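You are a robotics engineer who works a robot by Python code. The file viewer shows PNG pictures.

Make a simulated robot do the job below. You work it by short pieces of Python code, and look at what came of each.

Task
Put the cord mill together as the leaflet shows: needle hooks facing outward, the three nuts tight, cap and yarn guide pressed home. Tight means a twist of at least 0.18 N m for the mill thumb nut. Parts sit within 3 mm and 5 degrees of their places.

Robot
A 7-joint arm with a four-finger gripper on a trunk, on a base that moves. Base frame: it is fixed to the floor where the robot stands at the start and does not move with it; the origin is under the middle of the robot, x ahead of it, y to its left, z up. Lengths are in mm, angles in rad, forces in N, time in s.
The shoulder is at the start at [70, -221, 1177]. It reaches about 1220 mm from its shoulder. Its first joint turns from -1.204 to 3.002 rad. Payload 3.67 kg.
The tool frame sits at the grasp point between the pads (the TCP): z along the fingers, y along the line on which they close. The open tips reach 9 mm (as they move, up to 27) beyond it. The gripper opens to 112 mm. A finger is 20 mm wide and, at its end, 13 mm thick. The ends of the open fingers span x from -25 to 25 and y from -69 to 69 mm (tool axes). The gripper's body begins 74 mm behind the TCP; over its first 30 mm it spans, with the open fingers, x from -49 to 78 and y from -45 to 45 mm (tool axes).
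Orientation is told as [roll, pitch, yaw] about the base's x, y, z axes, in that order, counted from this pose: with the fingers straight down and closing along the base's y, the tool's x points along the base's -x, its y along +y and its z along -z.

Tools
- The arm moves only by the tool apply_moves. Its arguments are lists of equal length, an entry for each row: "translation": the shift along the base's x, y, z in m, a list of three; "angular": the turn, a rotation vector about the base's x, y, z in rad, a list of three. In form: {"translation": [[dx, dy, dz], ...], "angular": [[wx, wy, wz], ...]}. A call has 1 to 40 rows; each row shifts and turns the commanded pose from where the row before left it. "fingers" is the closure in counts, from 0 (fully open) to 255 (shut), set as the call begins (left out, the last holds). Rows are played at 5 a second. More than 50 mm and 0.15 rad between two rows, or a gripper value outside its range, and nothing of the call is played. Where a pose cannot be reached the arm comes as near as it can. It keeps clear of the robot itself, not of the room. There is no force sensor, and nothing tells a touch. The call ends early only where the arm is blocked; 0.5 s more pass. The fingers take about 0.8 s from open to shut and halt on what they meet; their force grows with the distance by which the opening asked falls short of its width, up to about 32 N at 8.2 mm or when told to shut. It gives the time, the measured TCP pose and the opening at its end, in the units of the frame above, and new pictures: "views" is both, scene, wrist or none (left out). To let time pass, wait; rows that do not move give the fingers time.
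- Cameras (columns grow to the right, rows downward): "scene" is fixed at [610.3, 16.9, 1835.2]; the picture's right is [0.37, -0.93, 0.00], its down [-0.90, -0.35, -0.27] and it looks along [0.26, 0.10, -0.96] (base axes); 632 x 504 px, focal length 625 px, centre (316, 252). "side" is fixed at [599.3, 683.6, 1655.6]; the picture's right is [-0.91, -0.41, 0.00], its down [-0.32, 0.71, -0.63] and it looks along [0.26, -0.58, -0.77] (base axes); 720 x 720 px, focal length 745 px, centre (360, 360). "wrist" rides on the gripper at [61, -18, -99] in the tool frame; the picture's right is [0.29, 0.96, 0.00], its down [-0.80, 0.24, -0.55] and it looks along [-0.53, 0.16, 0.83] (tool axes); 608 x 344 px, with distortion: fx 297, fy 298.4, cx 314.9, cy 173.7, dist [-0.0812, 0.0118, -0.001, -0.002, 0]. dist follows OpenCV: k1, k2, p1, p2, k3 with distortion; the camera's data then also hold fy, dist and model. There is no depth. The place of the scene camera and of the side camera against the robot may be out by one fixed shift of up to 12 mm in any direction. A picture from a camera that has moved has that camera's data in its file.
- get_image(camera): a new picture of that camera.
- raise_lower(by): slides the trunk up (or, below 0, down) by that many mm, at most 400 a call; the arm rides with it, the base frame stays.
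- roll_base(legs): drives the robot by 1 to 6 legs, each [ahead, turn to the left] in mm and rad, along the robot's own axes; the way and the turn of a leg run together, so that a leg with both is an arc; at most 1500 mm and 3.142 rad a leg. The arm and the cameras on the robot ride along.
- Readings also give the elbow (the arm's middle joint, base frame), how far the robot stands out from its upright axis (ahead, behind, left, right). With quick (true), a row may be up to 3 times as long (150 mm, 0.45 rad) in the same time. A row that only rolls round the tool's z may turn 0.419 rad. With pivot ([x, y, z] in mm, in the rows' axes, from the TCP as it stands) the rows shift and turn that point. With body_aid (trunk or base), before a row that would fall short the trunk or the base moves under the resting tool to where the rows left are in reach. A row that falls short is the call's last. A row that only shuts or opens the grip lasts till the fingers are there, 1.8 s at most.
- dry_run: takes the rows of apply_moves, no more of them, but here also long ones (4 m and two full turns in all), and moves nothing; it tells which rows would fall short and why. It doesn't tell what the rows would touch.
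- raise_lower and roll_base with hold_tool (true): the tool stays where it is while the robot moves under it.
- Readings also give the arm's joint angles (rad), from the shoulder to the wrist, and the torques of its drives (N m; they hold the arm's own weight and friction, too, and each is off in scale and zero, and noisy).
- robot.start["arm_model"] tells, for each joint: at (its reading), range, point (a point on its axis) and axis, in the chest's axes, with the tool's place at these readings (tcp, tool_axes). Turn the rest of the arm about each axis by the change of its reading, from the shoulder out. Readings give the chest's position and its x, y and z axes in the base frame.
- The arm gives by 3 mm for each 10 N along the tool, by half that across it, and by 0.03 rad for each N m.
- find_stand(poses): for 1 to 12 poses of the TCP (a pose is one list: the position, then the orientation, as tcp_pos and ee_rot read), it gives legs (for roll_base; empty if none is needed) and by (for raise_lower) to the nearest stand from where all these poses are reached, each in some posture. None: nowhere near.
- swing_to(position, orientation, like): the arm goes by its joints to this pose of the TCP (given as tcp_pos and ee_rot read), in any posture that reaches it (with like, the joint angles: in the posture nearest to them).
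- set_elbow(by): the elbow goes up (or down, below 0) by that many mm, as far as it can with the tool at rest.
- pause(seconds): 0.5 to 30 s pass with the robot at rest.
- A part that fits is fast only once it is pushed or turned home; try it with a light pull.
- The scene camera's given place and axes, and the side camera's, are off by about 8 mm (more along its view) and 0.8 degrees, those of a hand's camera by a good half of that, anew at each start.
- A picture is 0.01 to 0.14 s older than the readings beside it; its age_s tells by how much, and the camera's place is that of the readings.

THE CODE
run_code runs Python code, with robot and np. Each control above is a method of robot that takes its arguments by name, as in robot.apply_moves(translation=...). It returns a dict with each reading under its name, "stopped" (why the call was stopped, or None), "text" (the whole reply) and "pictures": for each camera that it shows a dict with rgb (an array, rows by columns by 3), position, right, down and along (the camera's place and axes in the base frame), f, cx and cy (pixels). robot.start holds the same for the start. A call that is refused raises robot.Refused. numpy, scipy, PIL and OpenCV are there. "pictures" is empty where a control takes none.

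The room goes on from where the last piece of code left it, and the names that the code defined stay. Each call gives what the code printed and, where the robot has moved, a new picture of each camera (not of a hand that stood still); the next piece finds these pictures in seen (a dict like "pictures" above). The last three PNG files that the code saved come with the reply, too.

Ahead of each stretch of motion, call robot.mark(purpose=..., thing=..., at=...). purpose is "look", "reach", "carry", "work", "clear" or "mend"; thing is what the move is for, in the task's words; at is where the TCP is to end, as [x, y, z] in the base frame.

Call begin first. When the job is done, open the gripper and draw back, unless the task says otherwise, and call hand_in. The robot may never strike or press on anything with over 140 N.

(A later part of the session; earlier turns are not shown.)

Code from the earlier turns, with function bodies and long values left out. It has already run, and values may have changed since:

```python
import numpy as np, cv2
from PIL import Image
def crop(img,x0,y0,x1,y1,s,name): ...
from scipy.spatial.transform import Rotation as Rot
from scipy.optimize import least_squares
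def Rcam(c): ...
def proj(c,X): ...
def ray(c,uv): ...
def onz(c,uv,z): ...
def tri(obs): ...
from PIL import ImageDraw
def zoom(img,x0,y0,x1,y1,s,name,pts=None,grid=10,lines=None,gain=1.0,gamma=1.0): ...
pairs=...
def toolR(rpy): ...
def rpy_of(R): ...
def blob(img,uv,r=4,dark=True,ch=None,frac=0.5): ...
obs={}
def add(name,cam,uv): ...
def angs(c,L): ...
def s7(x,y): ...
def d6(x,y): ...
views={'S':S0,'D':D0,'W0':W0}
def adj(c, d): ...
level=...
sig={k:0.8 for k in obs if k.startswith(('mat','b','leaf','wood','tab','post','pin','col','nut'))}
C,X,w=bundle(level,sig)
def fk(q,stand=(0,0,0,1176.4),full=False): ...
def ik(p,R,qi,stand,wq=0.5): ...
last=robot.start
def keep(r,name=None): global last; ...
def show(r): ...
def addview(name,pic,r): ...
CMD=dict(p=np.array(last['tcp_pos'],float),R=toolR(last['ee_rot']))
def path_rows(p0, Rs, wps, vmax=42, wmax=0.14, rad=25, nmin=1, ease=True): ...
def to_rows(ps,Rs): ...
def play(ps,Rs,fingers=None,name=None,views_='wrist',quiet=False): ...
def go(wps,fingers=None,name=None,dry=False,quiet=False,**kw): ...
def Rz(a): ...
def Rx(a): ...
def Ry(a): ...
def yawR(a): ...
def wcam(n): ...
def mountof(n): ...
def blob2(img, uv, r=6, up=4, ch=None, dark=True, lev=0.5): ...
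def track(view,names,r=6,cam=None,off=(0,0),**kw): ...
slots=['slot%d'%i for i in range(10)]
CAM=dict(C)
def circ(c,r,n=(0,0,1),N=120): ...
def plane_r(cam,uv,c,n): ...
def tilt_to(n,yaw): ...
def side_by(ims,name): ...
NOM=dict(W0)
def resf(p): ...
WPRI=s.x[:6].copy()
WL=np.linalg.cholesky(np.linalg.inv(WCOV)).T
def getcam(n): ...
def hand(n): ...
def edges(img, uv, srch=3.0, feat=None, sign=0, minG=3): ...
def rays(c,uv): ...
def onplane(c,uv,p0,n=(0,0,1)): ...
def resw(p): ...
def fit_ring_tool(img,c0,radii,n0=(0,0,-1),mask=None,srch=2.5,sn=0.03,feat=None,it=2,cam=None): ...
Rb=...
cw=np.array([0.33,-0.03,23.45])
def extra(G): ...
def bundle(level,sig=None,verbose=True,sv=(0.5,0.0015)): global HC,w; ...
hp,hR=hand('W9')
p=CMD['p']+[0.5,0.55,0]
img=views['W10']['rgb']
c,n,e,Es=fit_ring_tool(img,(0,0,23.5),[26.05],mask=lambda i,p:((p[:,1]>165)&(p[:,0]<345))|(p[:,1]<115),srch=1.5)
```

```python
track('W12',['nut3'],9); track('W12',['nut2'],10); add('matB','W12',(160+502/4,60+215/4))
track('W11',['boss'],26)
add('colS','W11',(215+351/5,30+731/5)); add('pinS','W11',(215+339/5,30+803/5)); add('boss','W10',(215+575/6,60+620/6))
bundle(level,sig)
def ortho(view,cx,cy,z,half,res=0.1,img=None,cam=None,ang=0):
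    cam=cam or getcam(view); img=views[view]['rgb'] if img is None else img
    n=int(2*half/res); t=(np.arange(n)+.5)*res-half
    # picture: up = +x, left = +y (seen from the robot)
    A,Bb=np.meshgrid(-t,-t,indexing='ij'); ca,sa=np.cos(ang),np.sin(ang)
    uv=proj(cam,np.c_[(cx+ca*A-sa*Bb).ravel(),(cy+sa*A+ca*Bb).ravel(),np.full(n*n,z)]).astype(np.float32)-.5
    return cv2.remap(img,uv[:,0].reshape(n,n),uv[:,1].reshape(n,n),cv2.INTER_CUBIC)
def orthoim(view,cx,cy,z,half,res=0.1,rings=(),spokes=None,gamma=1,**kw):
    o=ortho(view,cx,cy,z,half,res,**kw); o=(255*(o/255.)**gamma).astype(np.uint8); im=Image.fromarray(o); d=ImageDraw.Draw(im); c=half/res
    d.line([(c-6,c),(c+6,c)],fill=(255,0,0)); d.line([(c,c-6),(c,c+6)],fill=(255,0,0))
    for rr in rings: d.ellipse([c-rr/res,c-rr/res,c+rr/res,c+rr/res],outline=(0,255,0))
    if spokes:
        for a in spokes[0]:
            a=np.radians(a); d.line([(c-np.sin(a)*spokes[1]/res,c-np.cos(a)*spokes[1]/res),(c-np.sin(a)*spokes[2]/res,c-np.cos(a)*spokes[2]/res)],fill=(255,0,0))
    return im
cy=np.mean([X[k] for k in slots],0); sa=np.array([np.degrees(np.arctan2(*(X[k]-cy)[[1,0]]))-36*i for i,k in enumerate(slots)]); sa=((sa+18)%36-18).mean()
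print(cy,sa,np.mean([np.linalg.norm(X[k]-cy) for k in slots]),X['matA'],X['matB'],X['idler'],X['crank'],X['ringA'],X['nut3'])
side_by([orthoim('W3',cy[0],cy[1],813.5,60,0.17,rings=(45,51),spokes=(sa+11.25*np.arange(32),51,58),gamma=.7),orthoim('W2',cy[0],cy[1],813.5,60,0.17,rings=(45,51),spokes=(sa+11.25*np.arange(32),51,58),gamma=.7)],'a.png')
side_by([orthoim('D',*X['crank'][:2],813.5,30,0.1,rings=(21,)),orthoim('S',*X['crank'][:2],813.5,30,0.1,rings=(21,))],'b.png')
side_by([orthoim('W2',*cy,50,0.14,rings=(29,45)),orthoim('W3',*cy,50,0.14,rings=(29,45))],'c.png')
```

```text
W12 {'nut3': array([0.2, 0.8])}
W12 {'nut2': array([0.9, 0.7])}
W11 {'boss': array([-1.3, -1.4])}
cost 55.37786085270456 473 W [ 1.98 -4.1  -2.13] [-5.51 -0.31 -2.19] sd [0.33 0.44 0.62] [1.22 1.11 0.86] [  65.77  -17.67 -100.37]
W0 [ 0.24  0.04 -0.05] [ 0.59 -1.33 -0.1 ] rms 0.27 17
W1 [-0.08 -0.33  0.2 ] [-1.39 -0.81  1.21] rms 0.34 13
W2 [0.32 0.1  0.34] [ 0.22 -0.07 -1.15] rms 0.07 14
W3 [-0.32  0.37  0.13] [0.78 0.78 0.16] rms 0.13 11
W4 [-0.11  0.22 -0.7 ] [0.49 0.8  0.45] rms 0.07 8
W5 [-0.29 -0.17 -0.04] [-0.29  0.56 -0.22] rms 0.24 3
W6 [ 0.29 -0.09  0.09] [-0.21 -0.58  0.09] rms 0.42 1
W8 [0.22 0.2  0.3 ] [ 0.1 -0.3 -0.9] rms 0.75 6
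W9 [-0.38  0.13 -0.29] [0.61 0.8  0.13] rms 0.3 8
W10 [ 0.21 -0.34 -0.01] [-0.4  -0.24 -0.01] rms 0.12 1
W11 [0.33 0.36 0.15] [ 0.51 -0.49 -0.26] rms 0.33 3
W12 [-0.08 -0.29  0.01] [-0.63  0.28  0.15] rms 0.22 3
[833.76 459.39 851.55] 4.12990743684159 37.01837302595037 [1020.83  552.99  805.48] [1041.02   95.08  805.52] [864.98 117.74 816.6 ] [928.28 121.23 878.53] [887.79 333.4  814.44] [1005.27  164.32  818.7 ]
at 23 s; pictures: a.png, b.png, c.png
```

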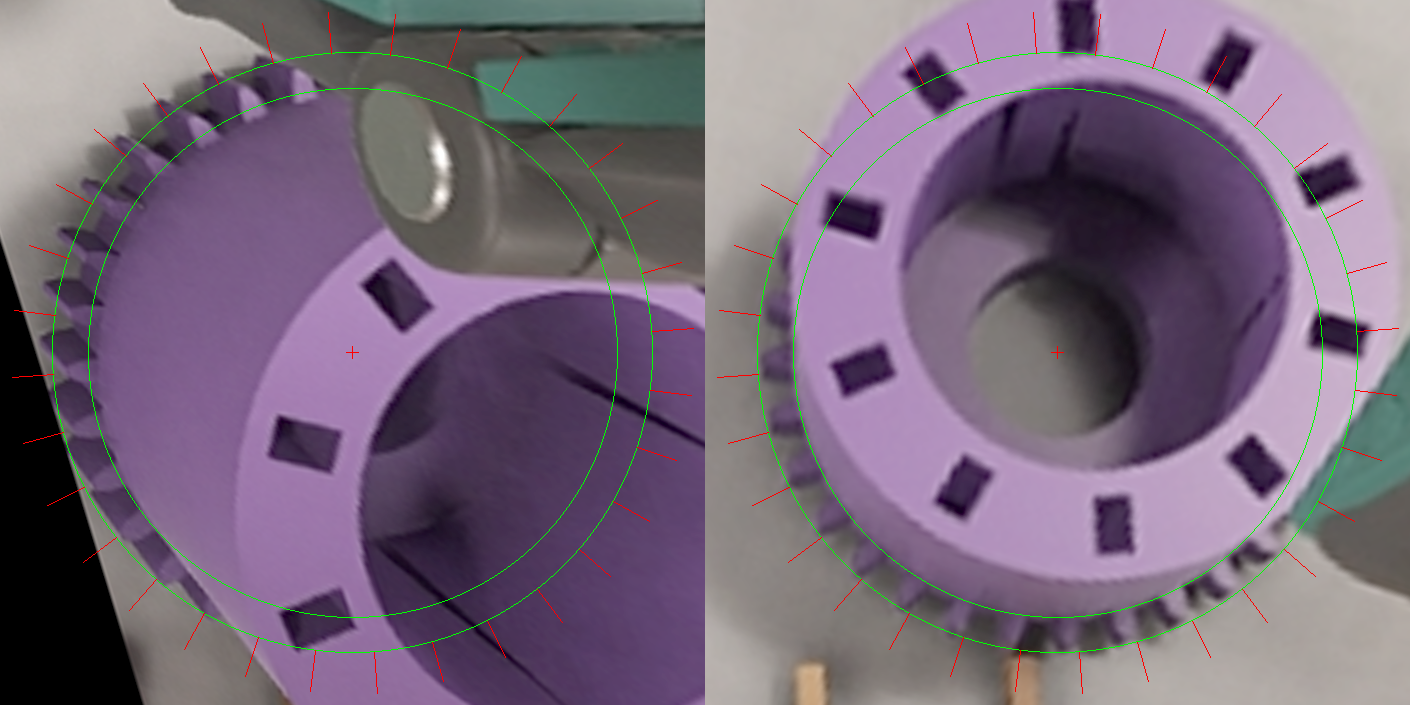

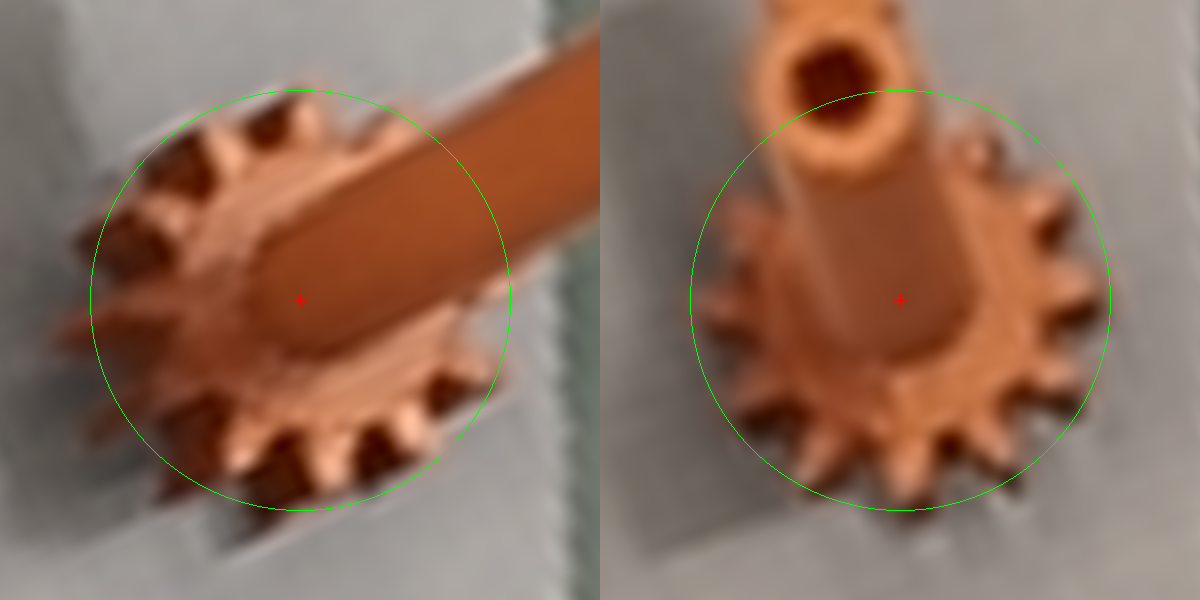

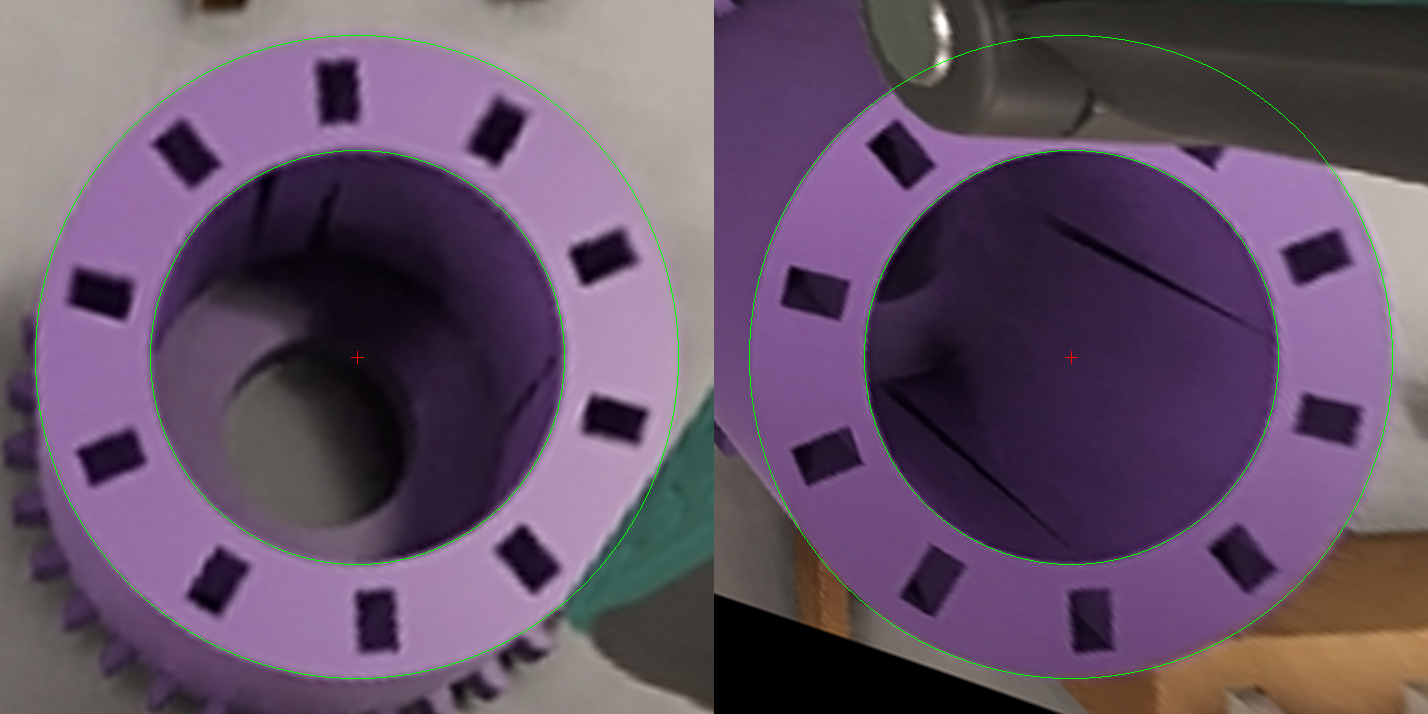

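```python
def polar(view,cx,cy,z,r0,r1,a0,a1,ppd=8,ppm=10,gamma=1,img=None,cam=None,tick=5):
    cam=cam or getcam(view); img=views[view]['rgb'] if img is None else img
    A,Rr=np.meshgrid(np.radians(a0+(np.arange(int((a1-a0)*ppd))+.5)/ppd),r1-(np.arange(int((r1-r0)*ppm))+.5)/ppm)
    uv=proj(cam,np.c_[(cx+Rr*np.cos(A)).ravel(),(cy+Rr*np.sin(A)).ravel(),np.full(A.size,z)]).astype(np.float32)-.5
    o=cv2.remap(img,uv[:,0].reshape(A.shape),uv[:,1].reshape(A.shape),cv2.INTER_CUBIC); o=(255*(o/255.)**gamma).astype(np.uint8)
    im=Image.fromarray(o); d=ImageDraw.Draw(im)
    for a in range(int(np.ceil(a0/tick))*tick,int(a1),tick):
        x=(a-a0)*ppd; d.line([(x,0),(x,6)],fill=(255,0,0))
        if a%(2*tick)==0: d.text((x+1,6),str(a),fill=(255,0,0))
    for rr in range(int(np.ceil(r0/5))*5,int(r1),5): d.line([(0,(r1-rr)*ppm),(8,(r1-rr)*ppm)],fill=(255,0,0)); d.text((10,(r1-rr)*ppm-5),str(rr),fill=(255,0,0))
    return im
def stack(ims,name):
    W=max(i.width for i in ims);H=sum(i.height+3 for i in ims); o=Image.new('RGB',(W,H)); y=0
    for i in ims: o.paste(i,(0,y)); y+=i.height+3
    o.save(name)
stack([polar('W3',*cy[:2],815.5,42,56,0,170,gamma=.6),polar('W4',*cy[:2],815.5,42,56,0,170,gamma=.6),polar('W2',*cy[:2],815.5,42,56,70,240,gamma=.6),polar('D',*cy[:2],815.5,42,56,40,210,gamma=.6),polar('S',*cy[:2],815.5,42,56,170,340,gamma=.6),polar('W1',*cy[:2],815.5,42,56,90,260,gamma=.6)],'a.png')
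stack([polar(v,*X[k][:2],815.6,8,24,-180,180,ppd=3.8,tick=15) for v,k in (('S','crank'),('D','crank'),('S','idler'),('D','idler'),('W1','idler'),('W2','idler'))],'b.png')
knob=tri([(CAM['S'],pairs['knob'][0]),(CAM['D'],pairs['knob'][1]),(getcam('W12'),(318,49))]); print(knob, np.degrees(np.arctan2(*(knob[0]-X['crank'])[[1,0]])))
```

```text
(array([969.53, 123.89, 904.8 ]), [0.6534188413982447, 0.346876399320274, 0.9649444869822003]) 3.686763891021676
at 23 s; pictures: a.png, b.png
```

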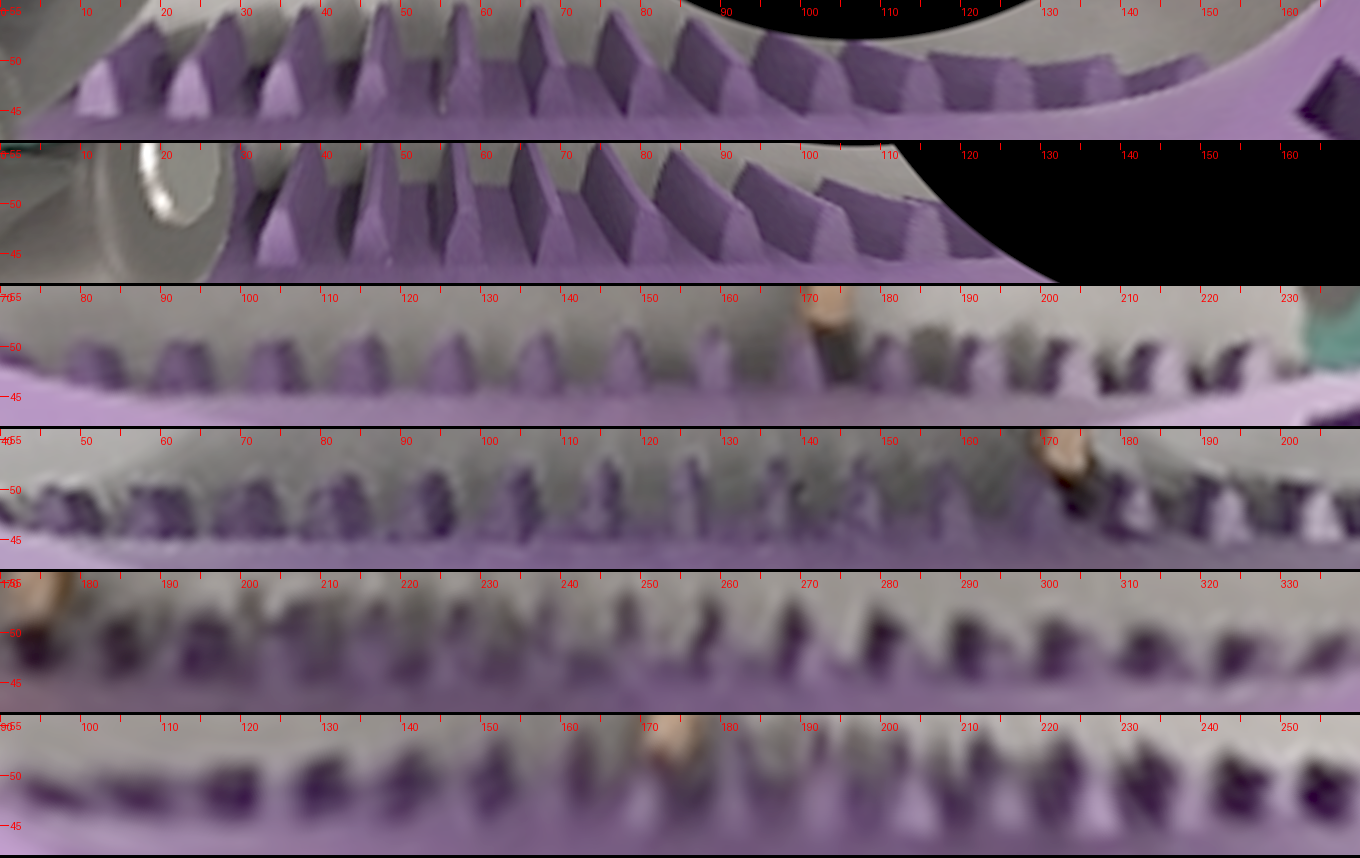

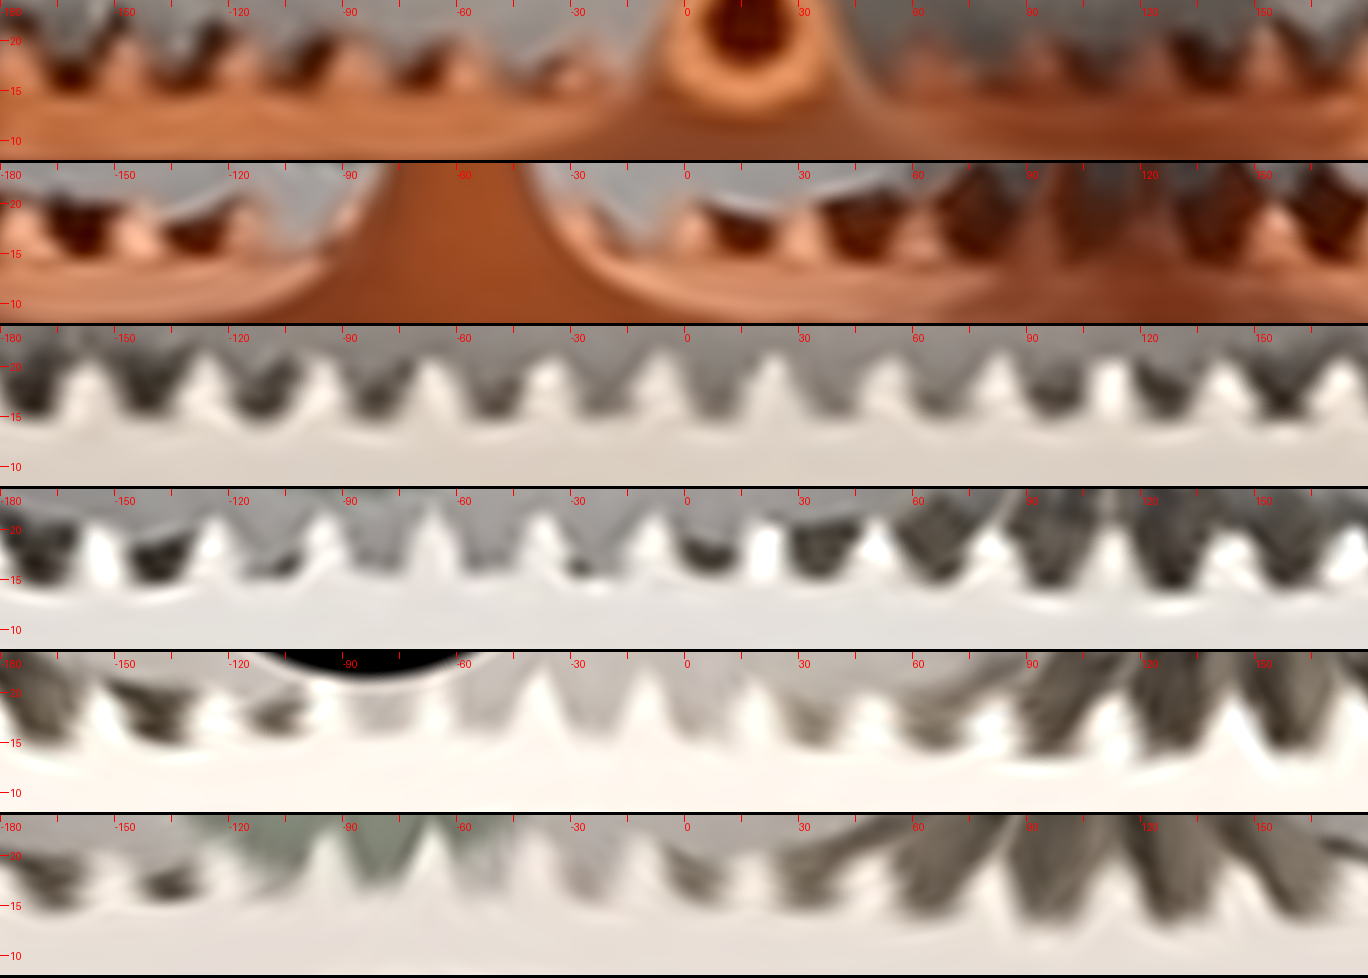

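```python
def tipz(wd): return 27-60+np.sqrt(60**2-(wd/2-13.4)**2)
OFF=np.array([-0.9,-0.8,0.3])
Rc=yawR(0.2)
r=go([(np.r_[cy[:2]+[20,-45],945],yawR(0.15)),(np.r_[cy[:2],885]-OFF,Rc)],name='W13',rad=40)
track('W13',slots,14)
zoom(views['W13']['rgb'],0,0,608,344,2.5,'a.png',pts=proj(wcam('W13'),np.array(list(X.values()))),grid=50)
print(hand('W13')[0]-CMD['p'])
```

```text
t 25.2 tcp [832.6, 460.2, 886.7] rot [0.001, 0.0, 0.2] w 112.1 stopped None
  q [1.852, 0.098, 1.086, 1.6, 1.866, 1.124, -1.616] tau [48.79, 2.26, 18.12, -7.03, 0.08, -0.18, 0.59] chest [241.7, 43.6, 1176.9]
  err [-2.06  0.01  2.  ] [ 1.   0.2 -0. ] mrad w 112.1
W13 {'slot0': array([ 0.5, -0. ]), 'slot1': array([ 0.8, -0.1]), 'slot2': array([ 1. , -0.3]), 'slot3': array([0.5, 0.1]), 'slot4': array([ 1.2, -0.6]), 'slot5': array([ 1.1, -0. ]), 'slot6': array([2.7, 0.4]), 'slot7': array([ 0.5, -1.3]), 'slot8': array([ 0.7, -0.5]), 'slot9': array([ 0.5, -0.3])}
[-1.57 -0.45  1.25]
at 25 s; pictures: scene, wrist, side, a.png
```

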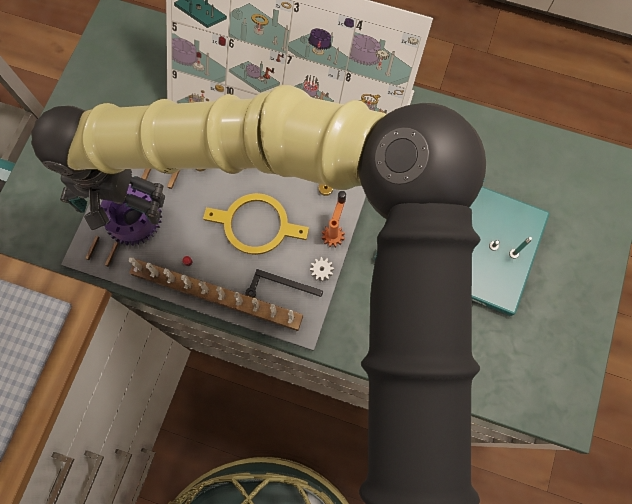

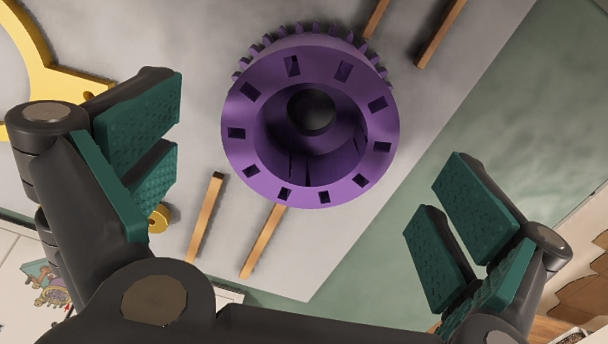

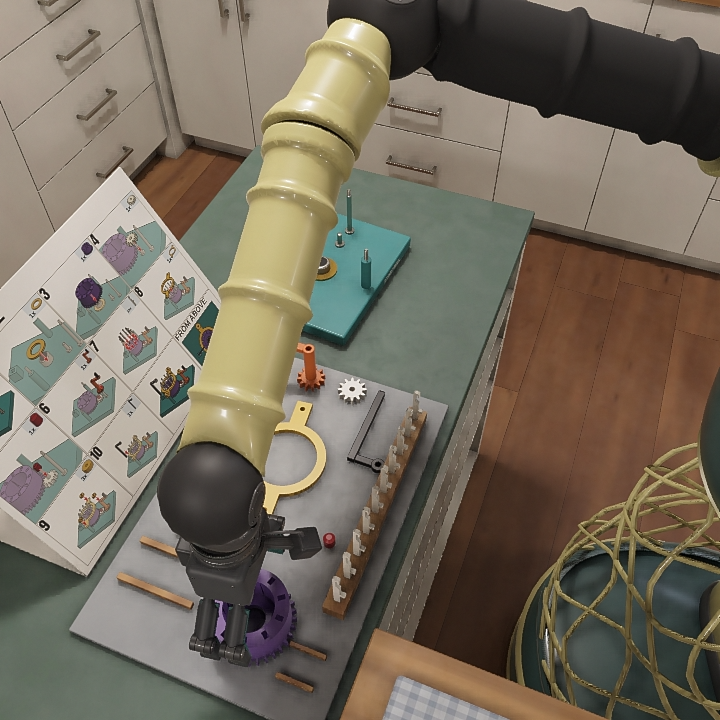

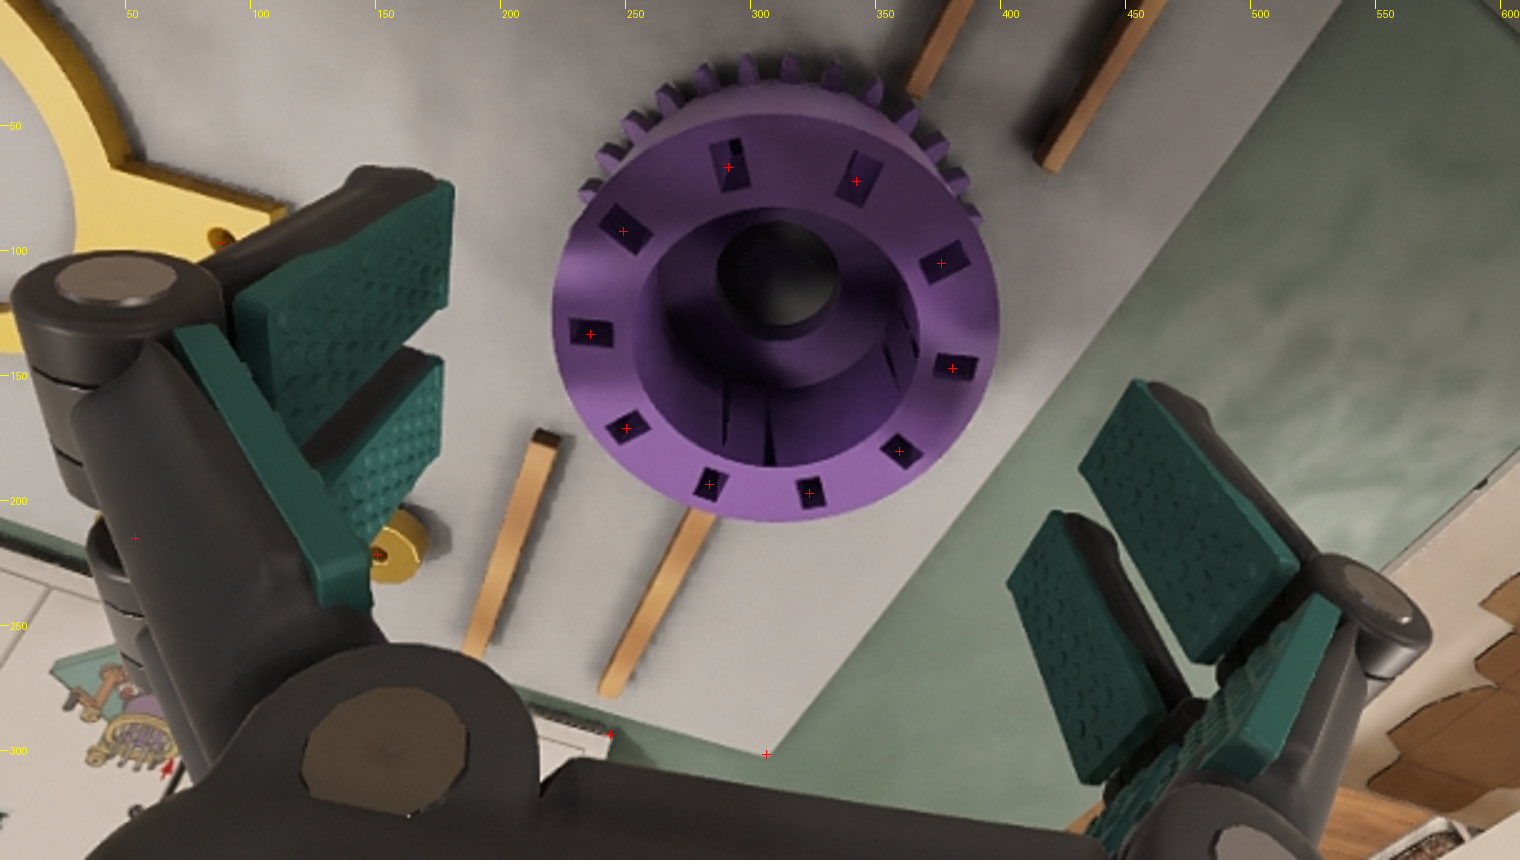

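```python
for k in('slot6','slot7','slot4','slot5','slot3'): obs[k].pop('W13',None)
def seg(a,b,n,m=0.15):
    t=np.linspace(m,1-m,n)[:,None]; return np.array(a)*(1-t)+np.array(b)*t
def cyl_model(L=8.8,Wd=5.8,R=37,which=range(10),rim=True):
    cur=[]
    for k in which:
        a=np.radians(36*k); M=Rz(a); c=[(R-L/2,-Wd/2,0),(R+L/2,-Wd/2,0),(R+L/2,Wd/2,0),(R-L/2,Wd/2,0)]
        for i in range(4): cur.append(seg(M@c[i],M@c[(i+1)%4],6 if i%2==0 else 4,0.2))
    if rim: cur+= [circ((0,0,0),29,N=80),circ((0,0,0),45,N=100)]
    return cur
def fit_model(img,cam,curves,p,R,free=(1,1,1,1,1,1),prior=(5,5,5,.05,.05,.1),srch=(3,1.5),mask=None,minG=3,feat=None,ret=False,sign=0,spx=0.25):
    # rigid model (list of polylines) -> pose (p,R) in the camera's frame of reference
    p=np.array(p,float); R=np.array(R); p0=p.copy(); R0_=R.copy(); fr=np.array(free,bool); x=np.zeros(6)
    def pose(x): return p0+x[:3],Rot.from_rotvec(x[3:]).as_matrix()@R0_
    for sr in srch:
        p,R=pose(x); Ms=[];Es=[];Ns=[]
        for cu in curves:
            uv=proj(cam,p+cu@R.T); pts,ok=edges(img,uv,sr,feat=feat,minG=minG,sign=sign)
            if mask is not None: ok&=mask(pts)
            t=np.gradient(uv,axis=0); t/=np.linalg.norm(t,axis=1)[:,None]+1e-9
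            Ms.append(cu[ok]);Es.append(pts[ok]);Ns.append(np.c_[t[:,1],-t[:,0]][ok])
        M=np.concatenate(Ms);E=np.concatenate(Es);N=np.concatenate(Ns)
        def res(y):
            xx=np.zeros(6); xx[fr]=y; pp,RR=pose(xx)
            return np.r_[((proj(cam,pp+M@RR.T)-E)*N).sum(1)/spx,(xx/np.array(prior))[fr]]
        s=least_squares(res,x[fr],loss='cauchy',x_scale=np.array([1,1,1,.02,.02,.02])[fr]); x[fr]=s.x
    p,R=pose(x); e=np.abs(s.fun[:len(M)])*spx; info=(len(M),round(float(np.median(e)),3),round(float((e<0.5).mean()),2))
    return (p,R,info,E) if ret else (p,R,info)
def yaw_of(R): return np.degrees(np.arctan2(R[1,0],R[0,0]))
def tilt_of(R): return np.degrees(R[:2,2]).round(2)
CYL=cyl_model()
c13=wcam('W13'); p,R,info,E=fit_model(views['W13']['rgb'],c13,CYL,cy,Rz(np.radians(sa)),ret=True); print(p,yaw_of(R),tilt_of(R),info)
zoom(views['W13']['rgb'],215,15,405,215,6,'a.png',lines=[proj(c13,p+cu@R.T) for cu in CYL],gamma=.6)
zoom(views['W13']['rgb'],230,40,400,130,9,'b.png',gamma=.45)
hp,hR=hand('W13'); print(hR.T@(p-hp))
```

```text
[833.25 459.61 851.93] 4.159805550364511 [ 0.01 -0.1 ] (378, 0.107, 0.99)
[-0.08 -0.19 34.03]
at 25 s; pictures: a.png, b.png
```

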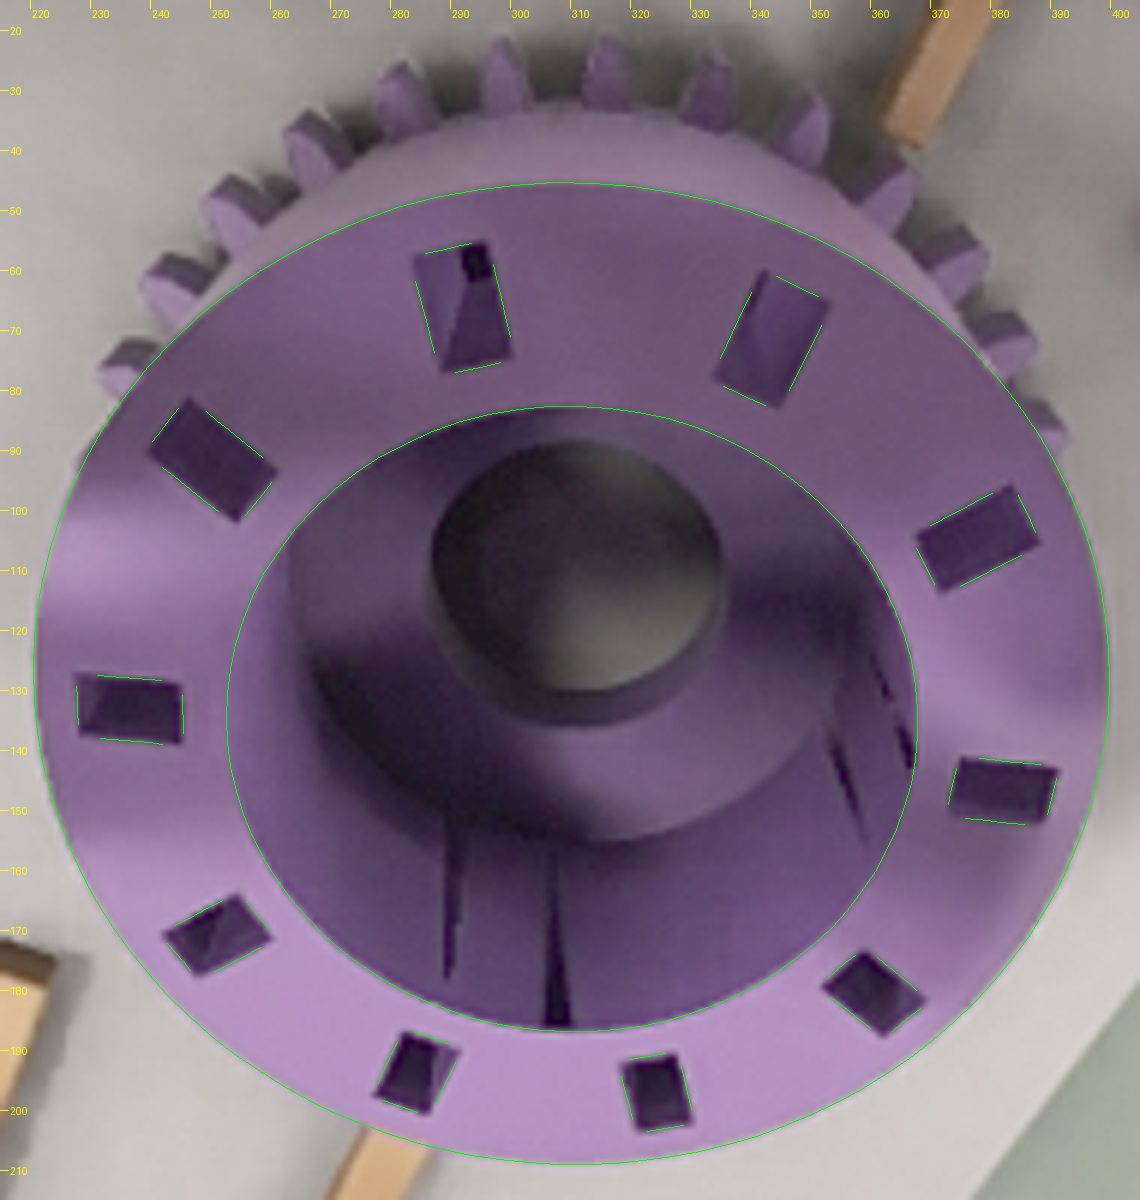

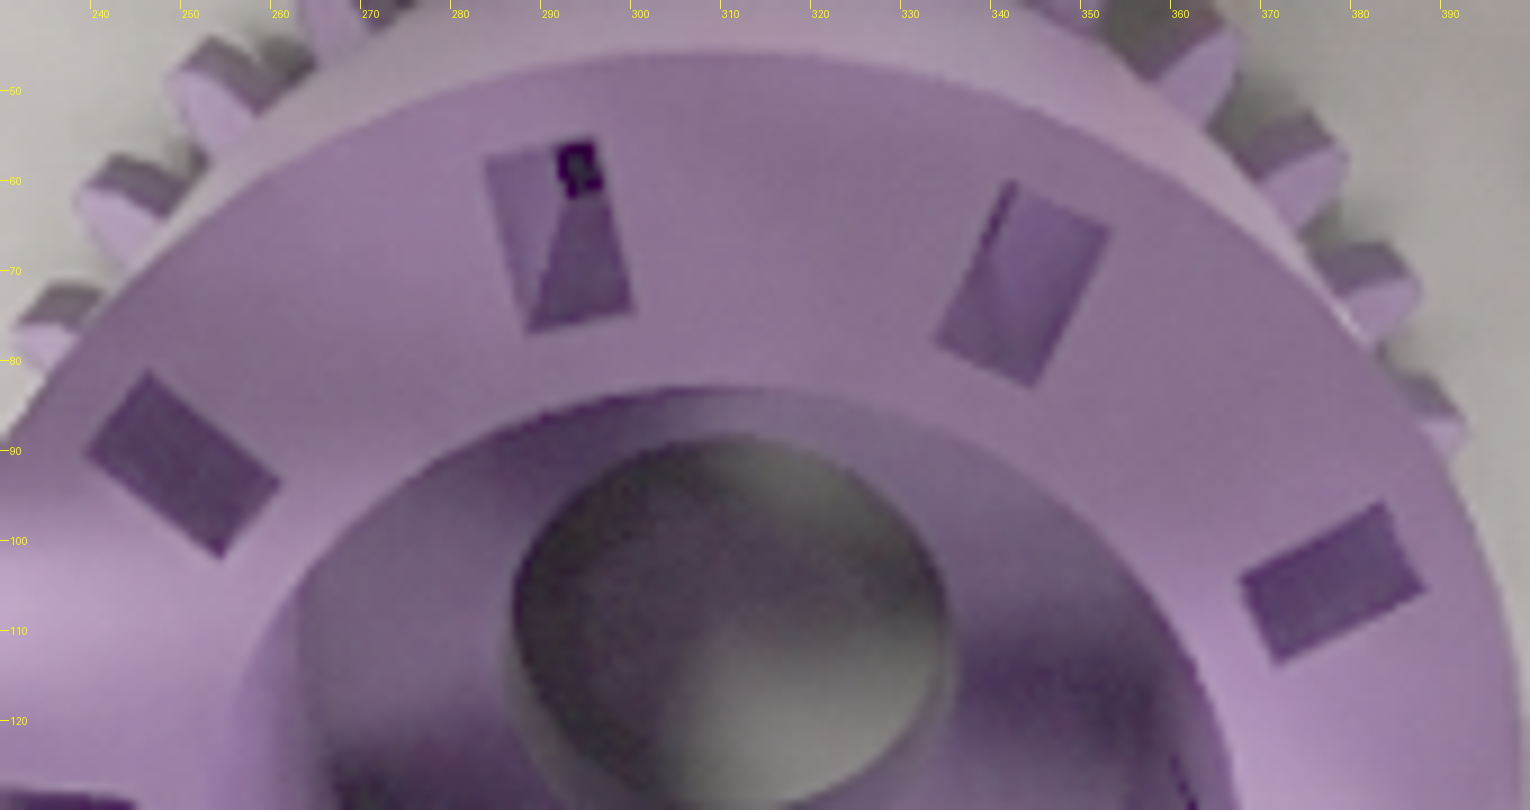

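```python
top=onplane(c13,[(230+527/9,40+333/9)],p)[0]
for dz in (20,25,30,35): print(dz,proj(c13,top-[0,0,dz]),(230+564/9,40+198/9))
ct=hR.T@(p-hp)
d=CMD['R']@np.array([ct[0],ct[1],ct[2]+4.0])
r=go([(CMD['p']+d,Rc)],vmax=18,quiet=True)
r=go([(CMD['p'],Rc)],fingers=80,nmin=1,name='W14')
robot.mark(purpose='carry',thing='cylinder',at=[1008,-74,868])
r=go([(CMD['p']+[0,0,25],Rc)],vmax=12,name='W15')
for n in('W14','W15'):
    pt,Rt,info=fit_model(views[n]['rgb'],HC,CYL,(0,0,-4),Rc.T@R,srch=(5,3,1.5)); print(pt,np.degrees(Rt[:2,2]),info)
zoom(views['W15']['rgb'],150,50,480,320,4,'a.png',lines=[proj(HC,pt+cu@Rt.T) for cu in CYL],gamma=.6)
```

```text
20 [[291.46  66.15]] (292.6666666666667, 62.0)
25 [[292.09  63.82]] (292.6666666666667, 62.0)
30 [[292.68  61.61]] (292.6666666666667, 62.0)
35 [[293.24  59.52]] (292.6666666666667, 62.0)
  err [-0.97 -1.31  0.43] [ 2.4 -1.6  0. ] mrad w 112.1
t 27.2 tcp [834.4, 459.7, 849.2] rot [0.002, -0.002, 0.2] w 89.3 stopped None
  q [1.81, 0.086, 1.061, 1.585, 1.831, 1.091, -1.611] tau [46.88, 1.16, 17.23, -5.86, 0.19, -0.4, 0.47] chest [241.6, 43.5, 1176.9]
  err [-0.37 -0.31  2.53] [ 2.4 -1.6  0. ] mrad w 89.3
t 28.4 tcp [832.1, 459.7, 873.1] rot [0.002, -0.002, 0.2] w 89.3 stopped None
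  q [1.836, 0.096, 1.079, 1.597, 1.85, 1.114, -1.613] tau [49.65, 1.61, 18.74, -7.04, 0.29, -0.16, 0.48] chest [241.8, 43.6, 1176.8]
  err [-2.67 -0.31  1.43] [ 2.4 -1.6  0. ] mrad w 89.3
[ 1.53  0.09 -2.91] [-0.08  0.14] (377, 0.106, 0.95)
[ 1.54  0.09 -2.91] [-0.06  0.15] (374, 0.103, 0.97)
at 28 s; pictures: scene, wrist, side, a.png
```

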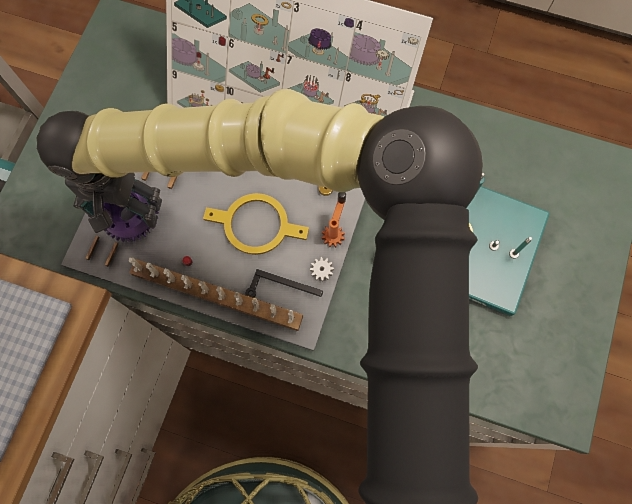

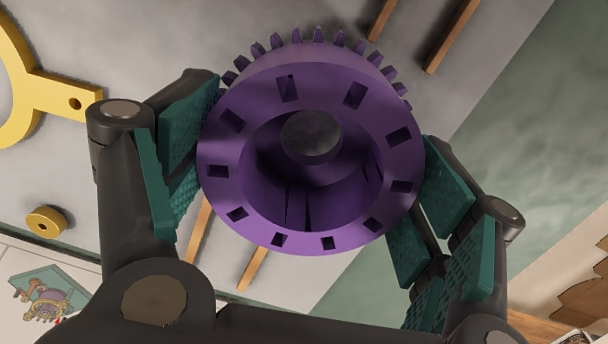

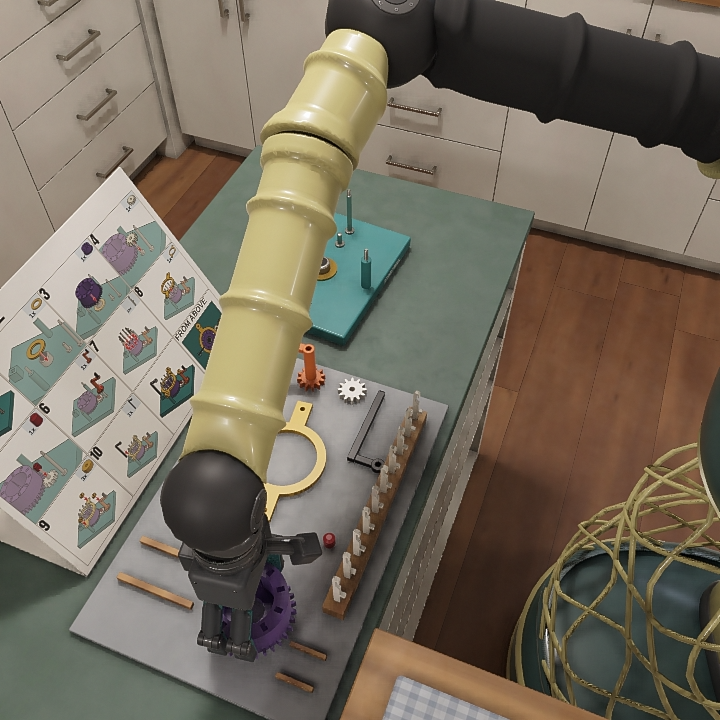

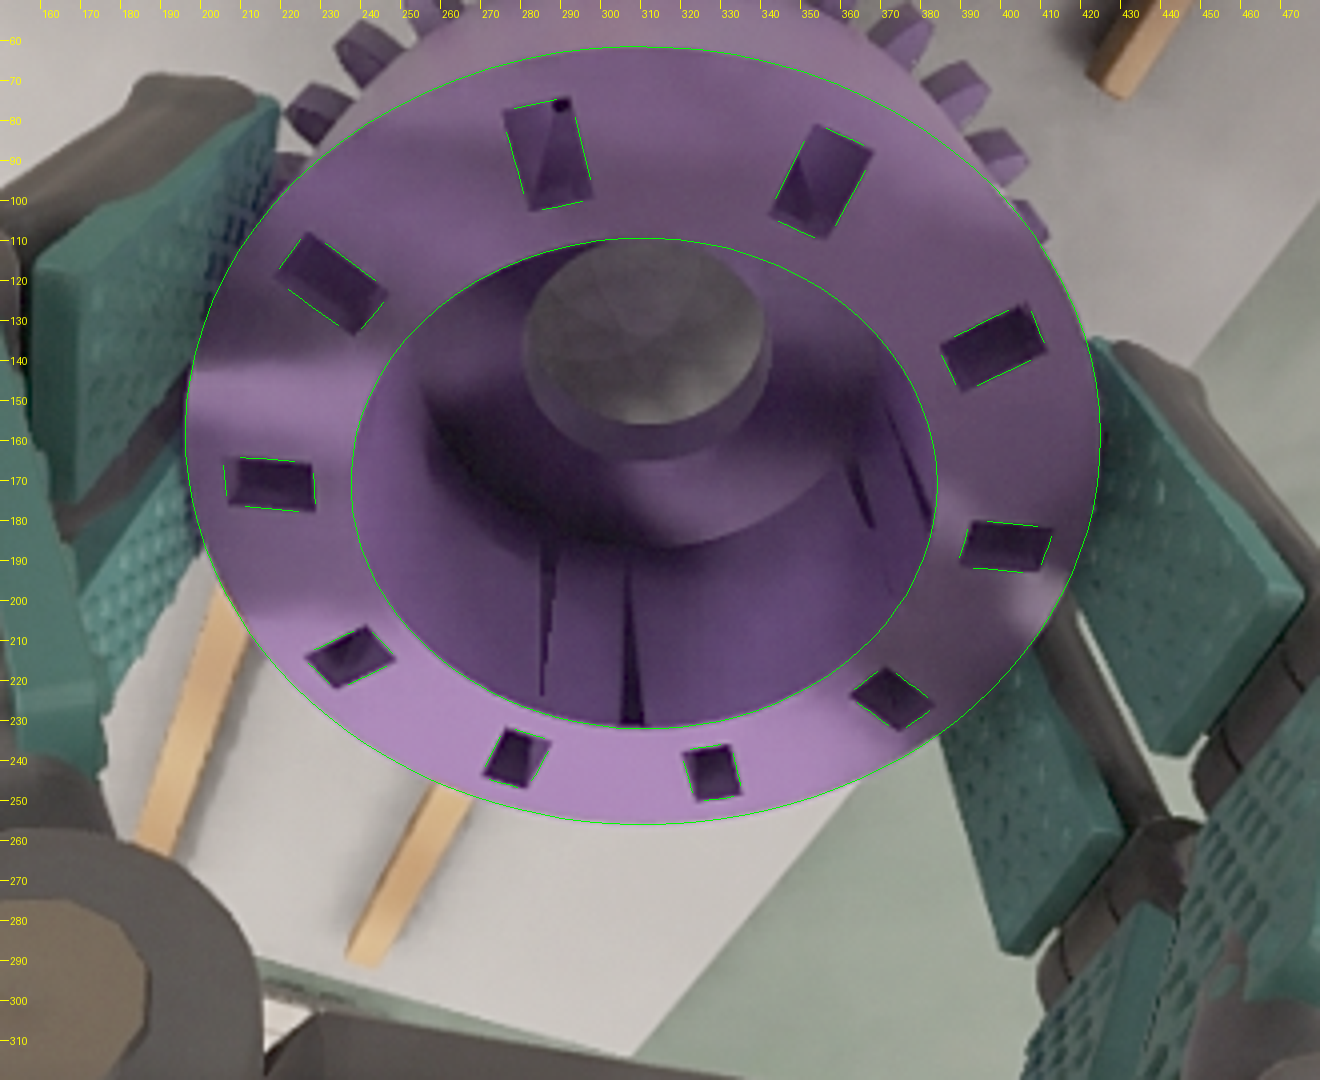

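```python
B=X['boss'][:2].copy(); TH=np.arctan2(*(X['postF']-X['postN'])[[1,0]]); print(B,np.degrees(TH))
cylT=(pt.copy(),Rt.copy())
# slot 4 of the model must point at the crank
Rcyl_t=Rz(TH-np.pi/2-np.radians(144)); Rh=Rcyl_t@Rt.T; print(rpy_of(Rh))
ph=np.r_[B,841+6+46]-Rh@pt
OFF=np.array([0.1,-1.3,0.3])
r=go([(np.r_[CMD['p'][:2]+[5,-10],965],Rc),((960,100,975),yawR(-0.6)),(np.r_[ph[:2]-OFF[:2],970],Rh),(ph-OFF,Rh)],name='W16',rad=45)
zoom(views['W16']['rgb'],0,0,608,344,2.5,'a.png',pts=proj(wcam('W16'),np.array(list(X.values()))),grid=50)
print(hand('W16')[0]-CMD['p'])
```

```text
[1007.79  -74.48] -1.9321306728221086
[ 0.   -0.    2.29]
t 33.9 tcp [987.3, -3.1, 973.4] rot [0.004, 0.002, 1.117] w 89.3 stopped None
  q [1.902, 1.037, 1.199, 1.963, 1.698, 1.433, -3.012] tau [37.08, -10.18, 20.03, -4.22, 0.09, -0.27, 0.46] chest [242.6, 41.9, 1174.4]
  err [-19.43  68.87  83.6 ] [   -3.5     1.  -1177.2] mrad w 89.3
[-19.16  69.12  82.41]
at 34 s; pictures: scene, wrist, side, a.png
```

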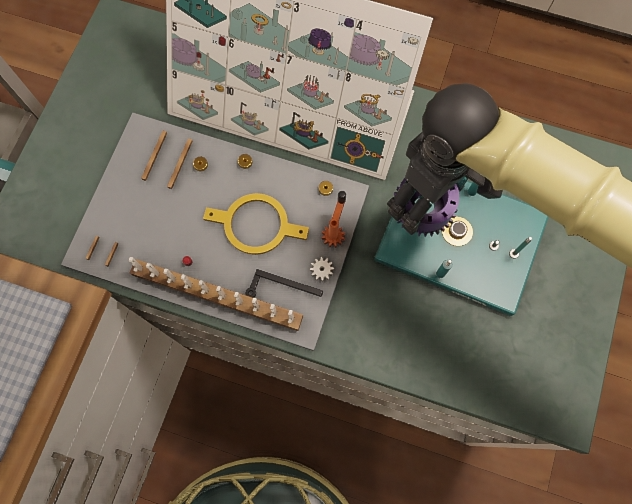

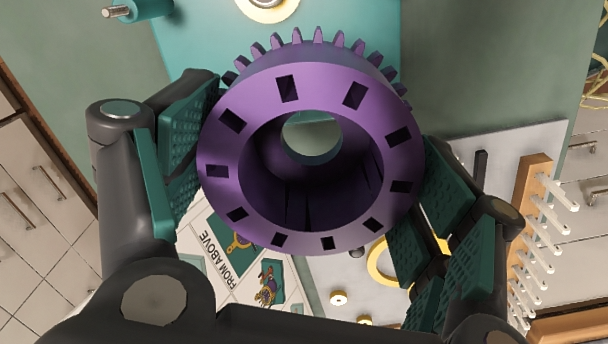

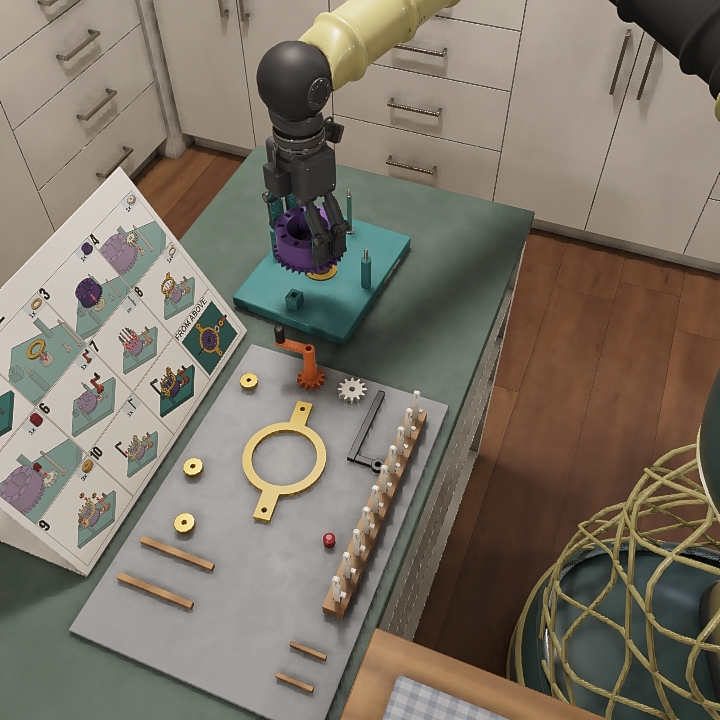

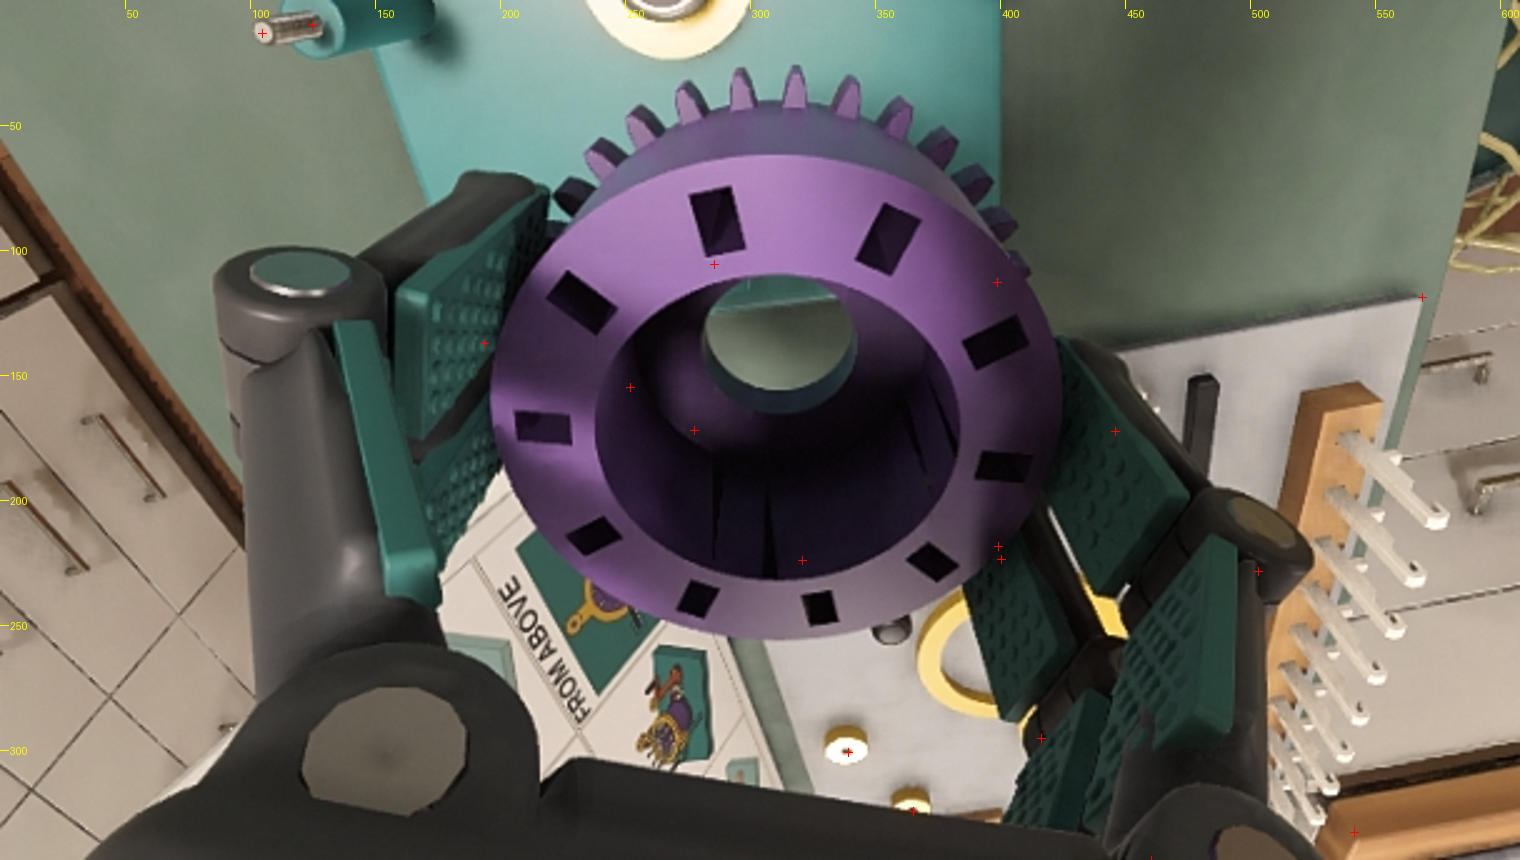

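```python
print(last['text'])
print({k:v for k,v in last.items() if k not in('pictures','text')})
```

```text
time_s: 33.9
tcp_pos: [987.3, -3.1, 973.4]
ee_rot: [0.004, 0.002, 1.117]
grip_width: 89.3
joint angles: [1.902, 1.037, 1.199, 1.963, 1.698, 1.433, -3.012]
joint torques: [37.08, -10.18, 20.03, -4.22, 0.09, -0.27, 0.46]
elbow: [803.1, -442.8, 1258.6]
out of reach, approached as far as the arm can: row 25 (row 25: joint 7 at its end (1 is at the shoulder); short by 8.0 mm and 0.122 rad)
joints allow a turn about the tool's z of: [5.934, 0.0]
trunk travel left (down, up): [-625.0, 215.0]
robot x, y, heading: [242.3, 42.1, 0.359]
stands out: [742.0, 280.0, 300.0, 743.0]
chest position: [242.6, 41.9, 1174.4]
chest axes: [[0.9361, 0.3517, 0.0], [-0.3517, 0.9361, 0.0003], [0.0001, -0.0002, 1.0]]
{'stopped': None, 'time_s': 33.9, 'tcp_pos': [987.3, -3.1, 973.4], 'ee_rot': [0.004, 0.002, 1.117], 'grip_width': 89.3, 'joint angles': [1.902, 1.037, 1.199, 1.963, 1.698, 1.433, -3.012], 'joint torques': [37.08, -10.18, 20.03, -4.22, 0.09, -0.27, 0.46], 'elbow': [803.1, -442.8, 1258.6], 'out of reach, approached as far as the arm can': 'row 25 (row 25: joint 7 at its end (1 is at the shoulder); short by 8.0 mm and 0.122 rad)', "joints allow a turn about the tool's z of": [5.934, 0.0], 'trunk travel left (down, up)': [-625.0, 215.0], 'robot x, y, heading': [242.3, 42.1, 0.359], 'stands out': [742.0, 280.0, 300.0, 743.0], 'chest position': [242.6, 41.9, 1174.4], 'chest axes': [[0.9361, 0.3517, 0.0], [-0.3517, 0.9361, 0.0003], [0.0001, -0.0002, 1.0]]}
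at 34 s; pictures: none, as the robot has not moved
```

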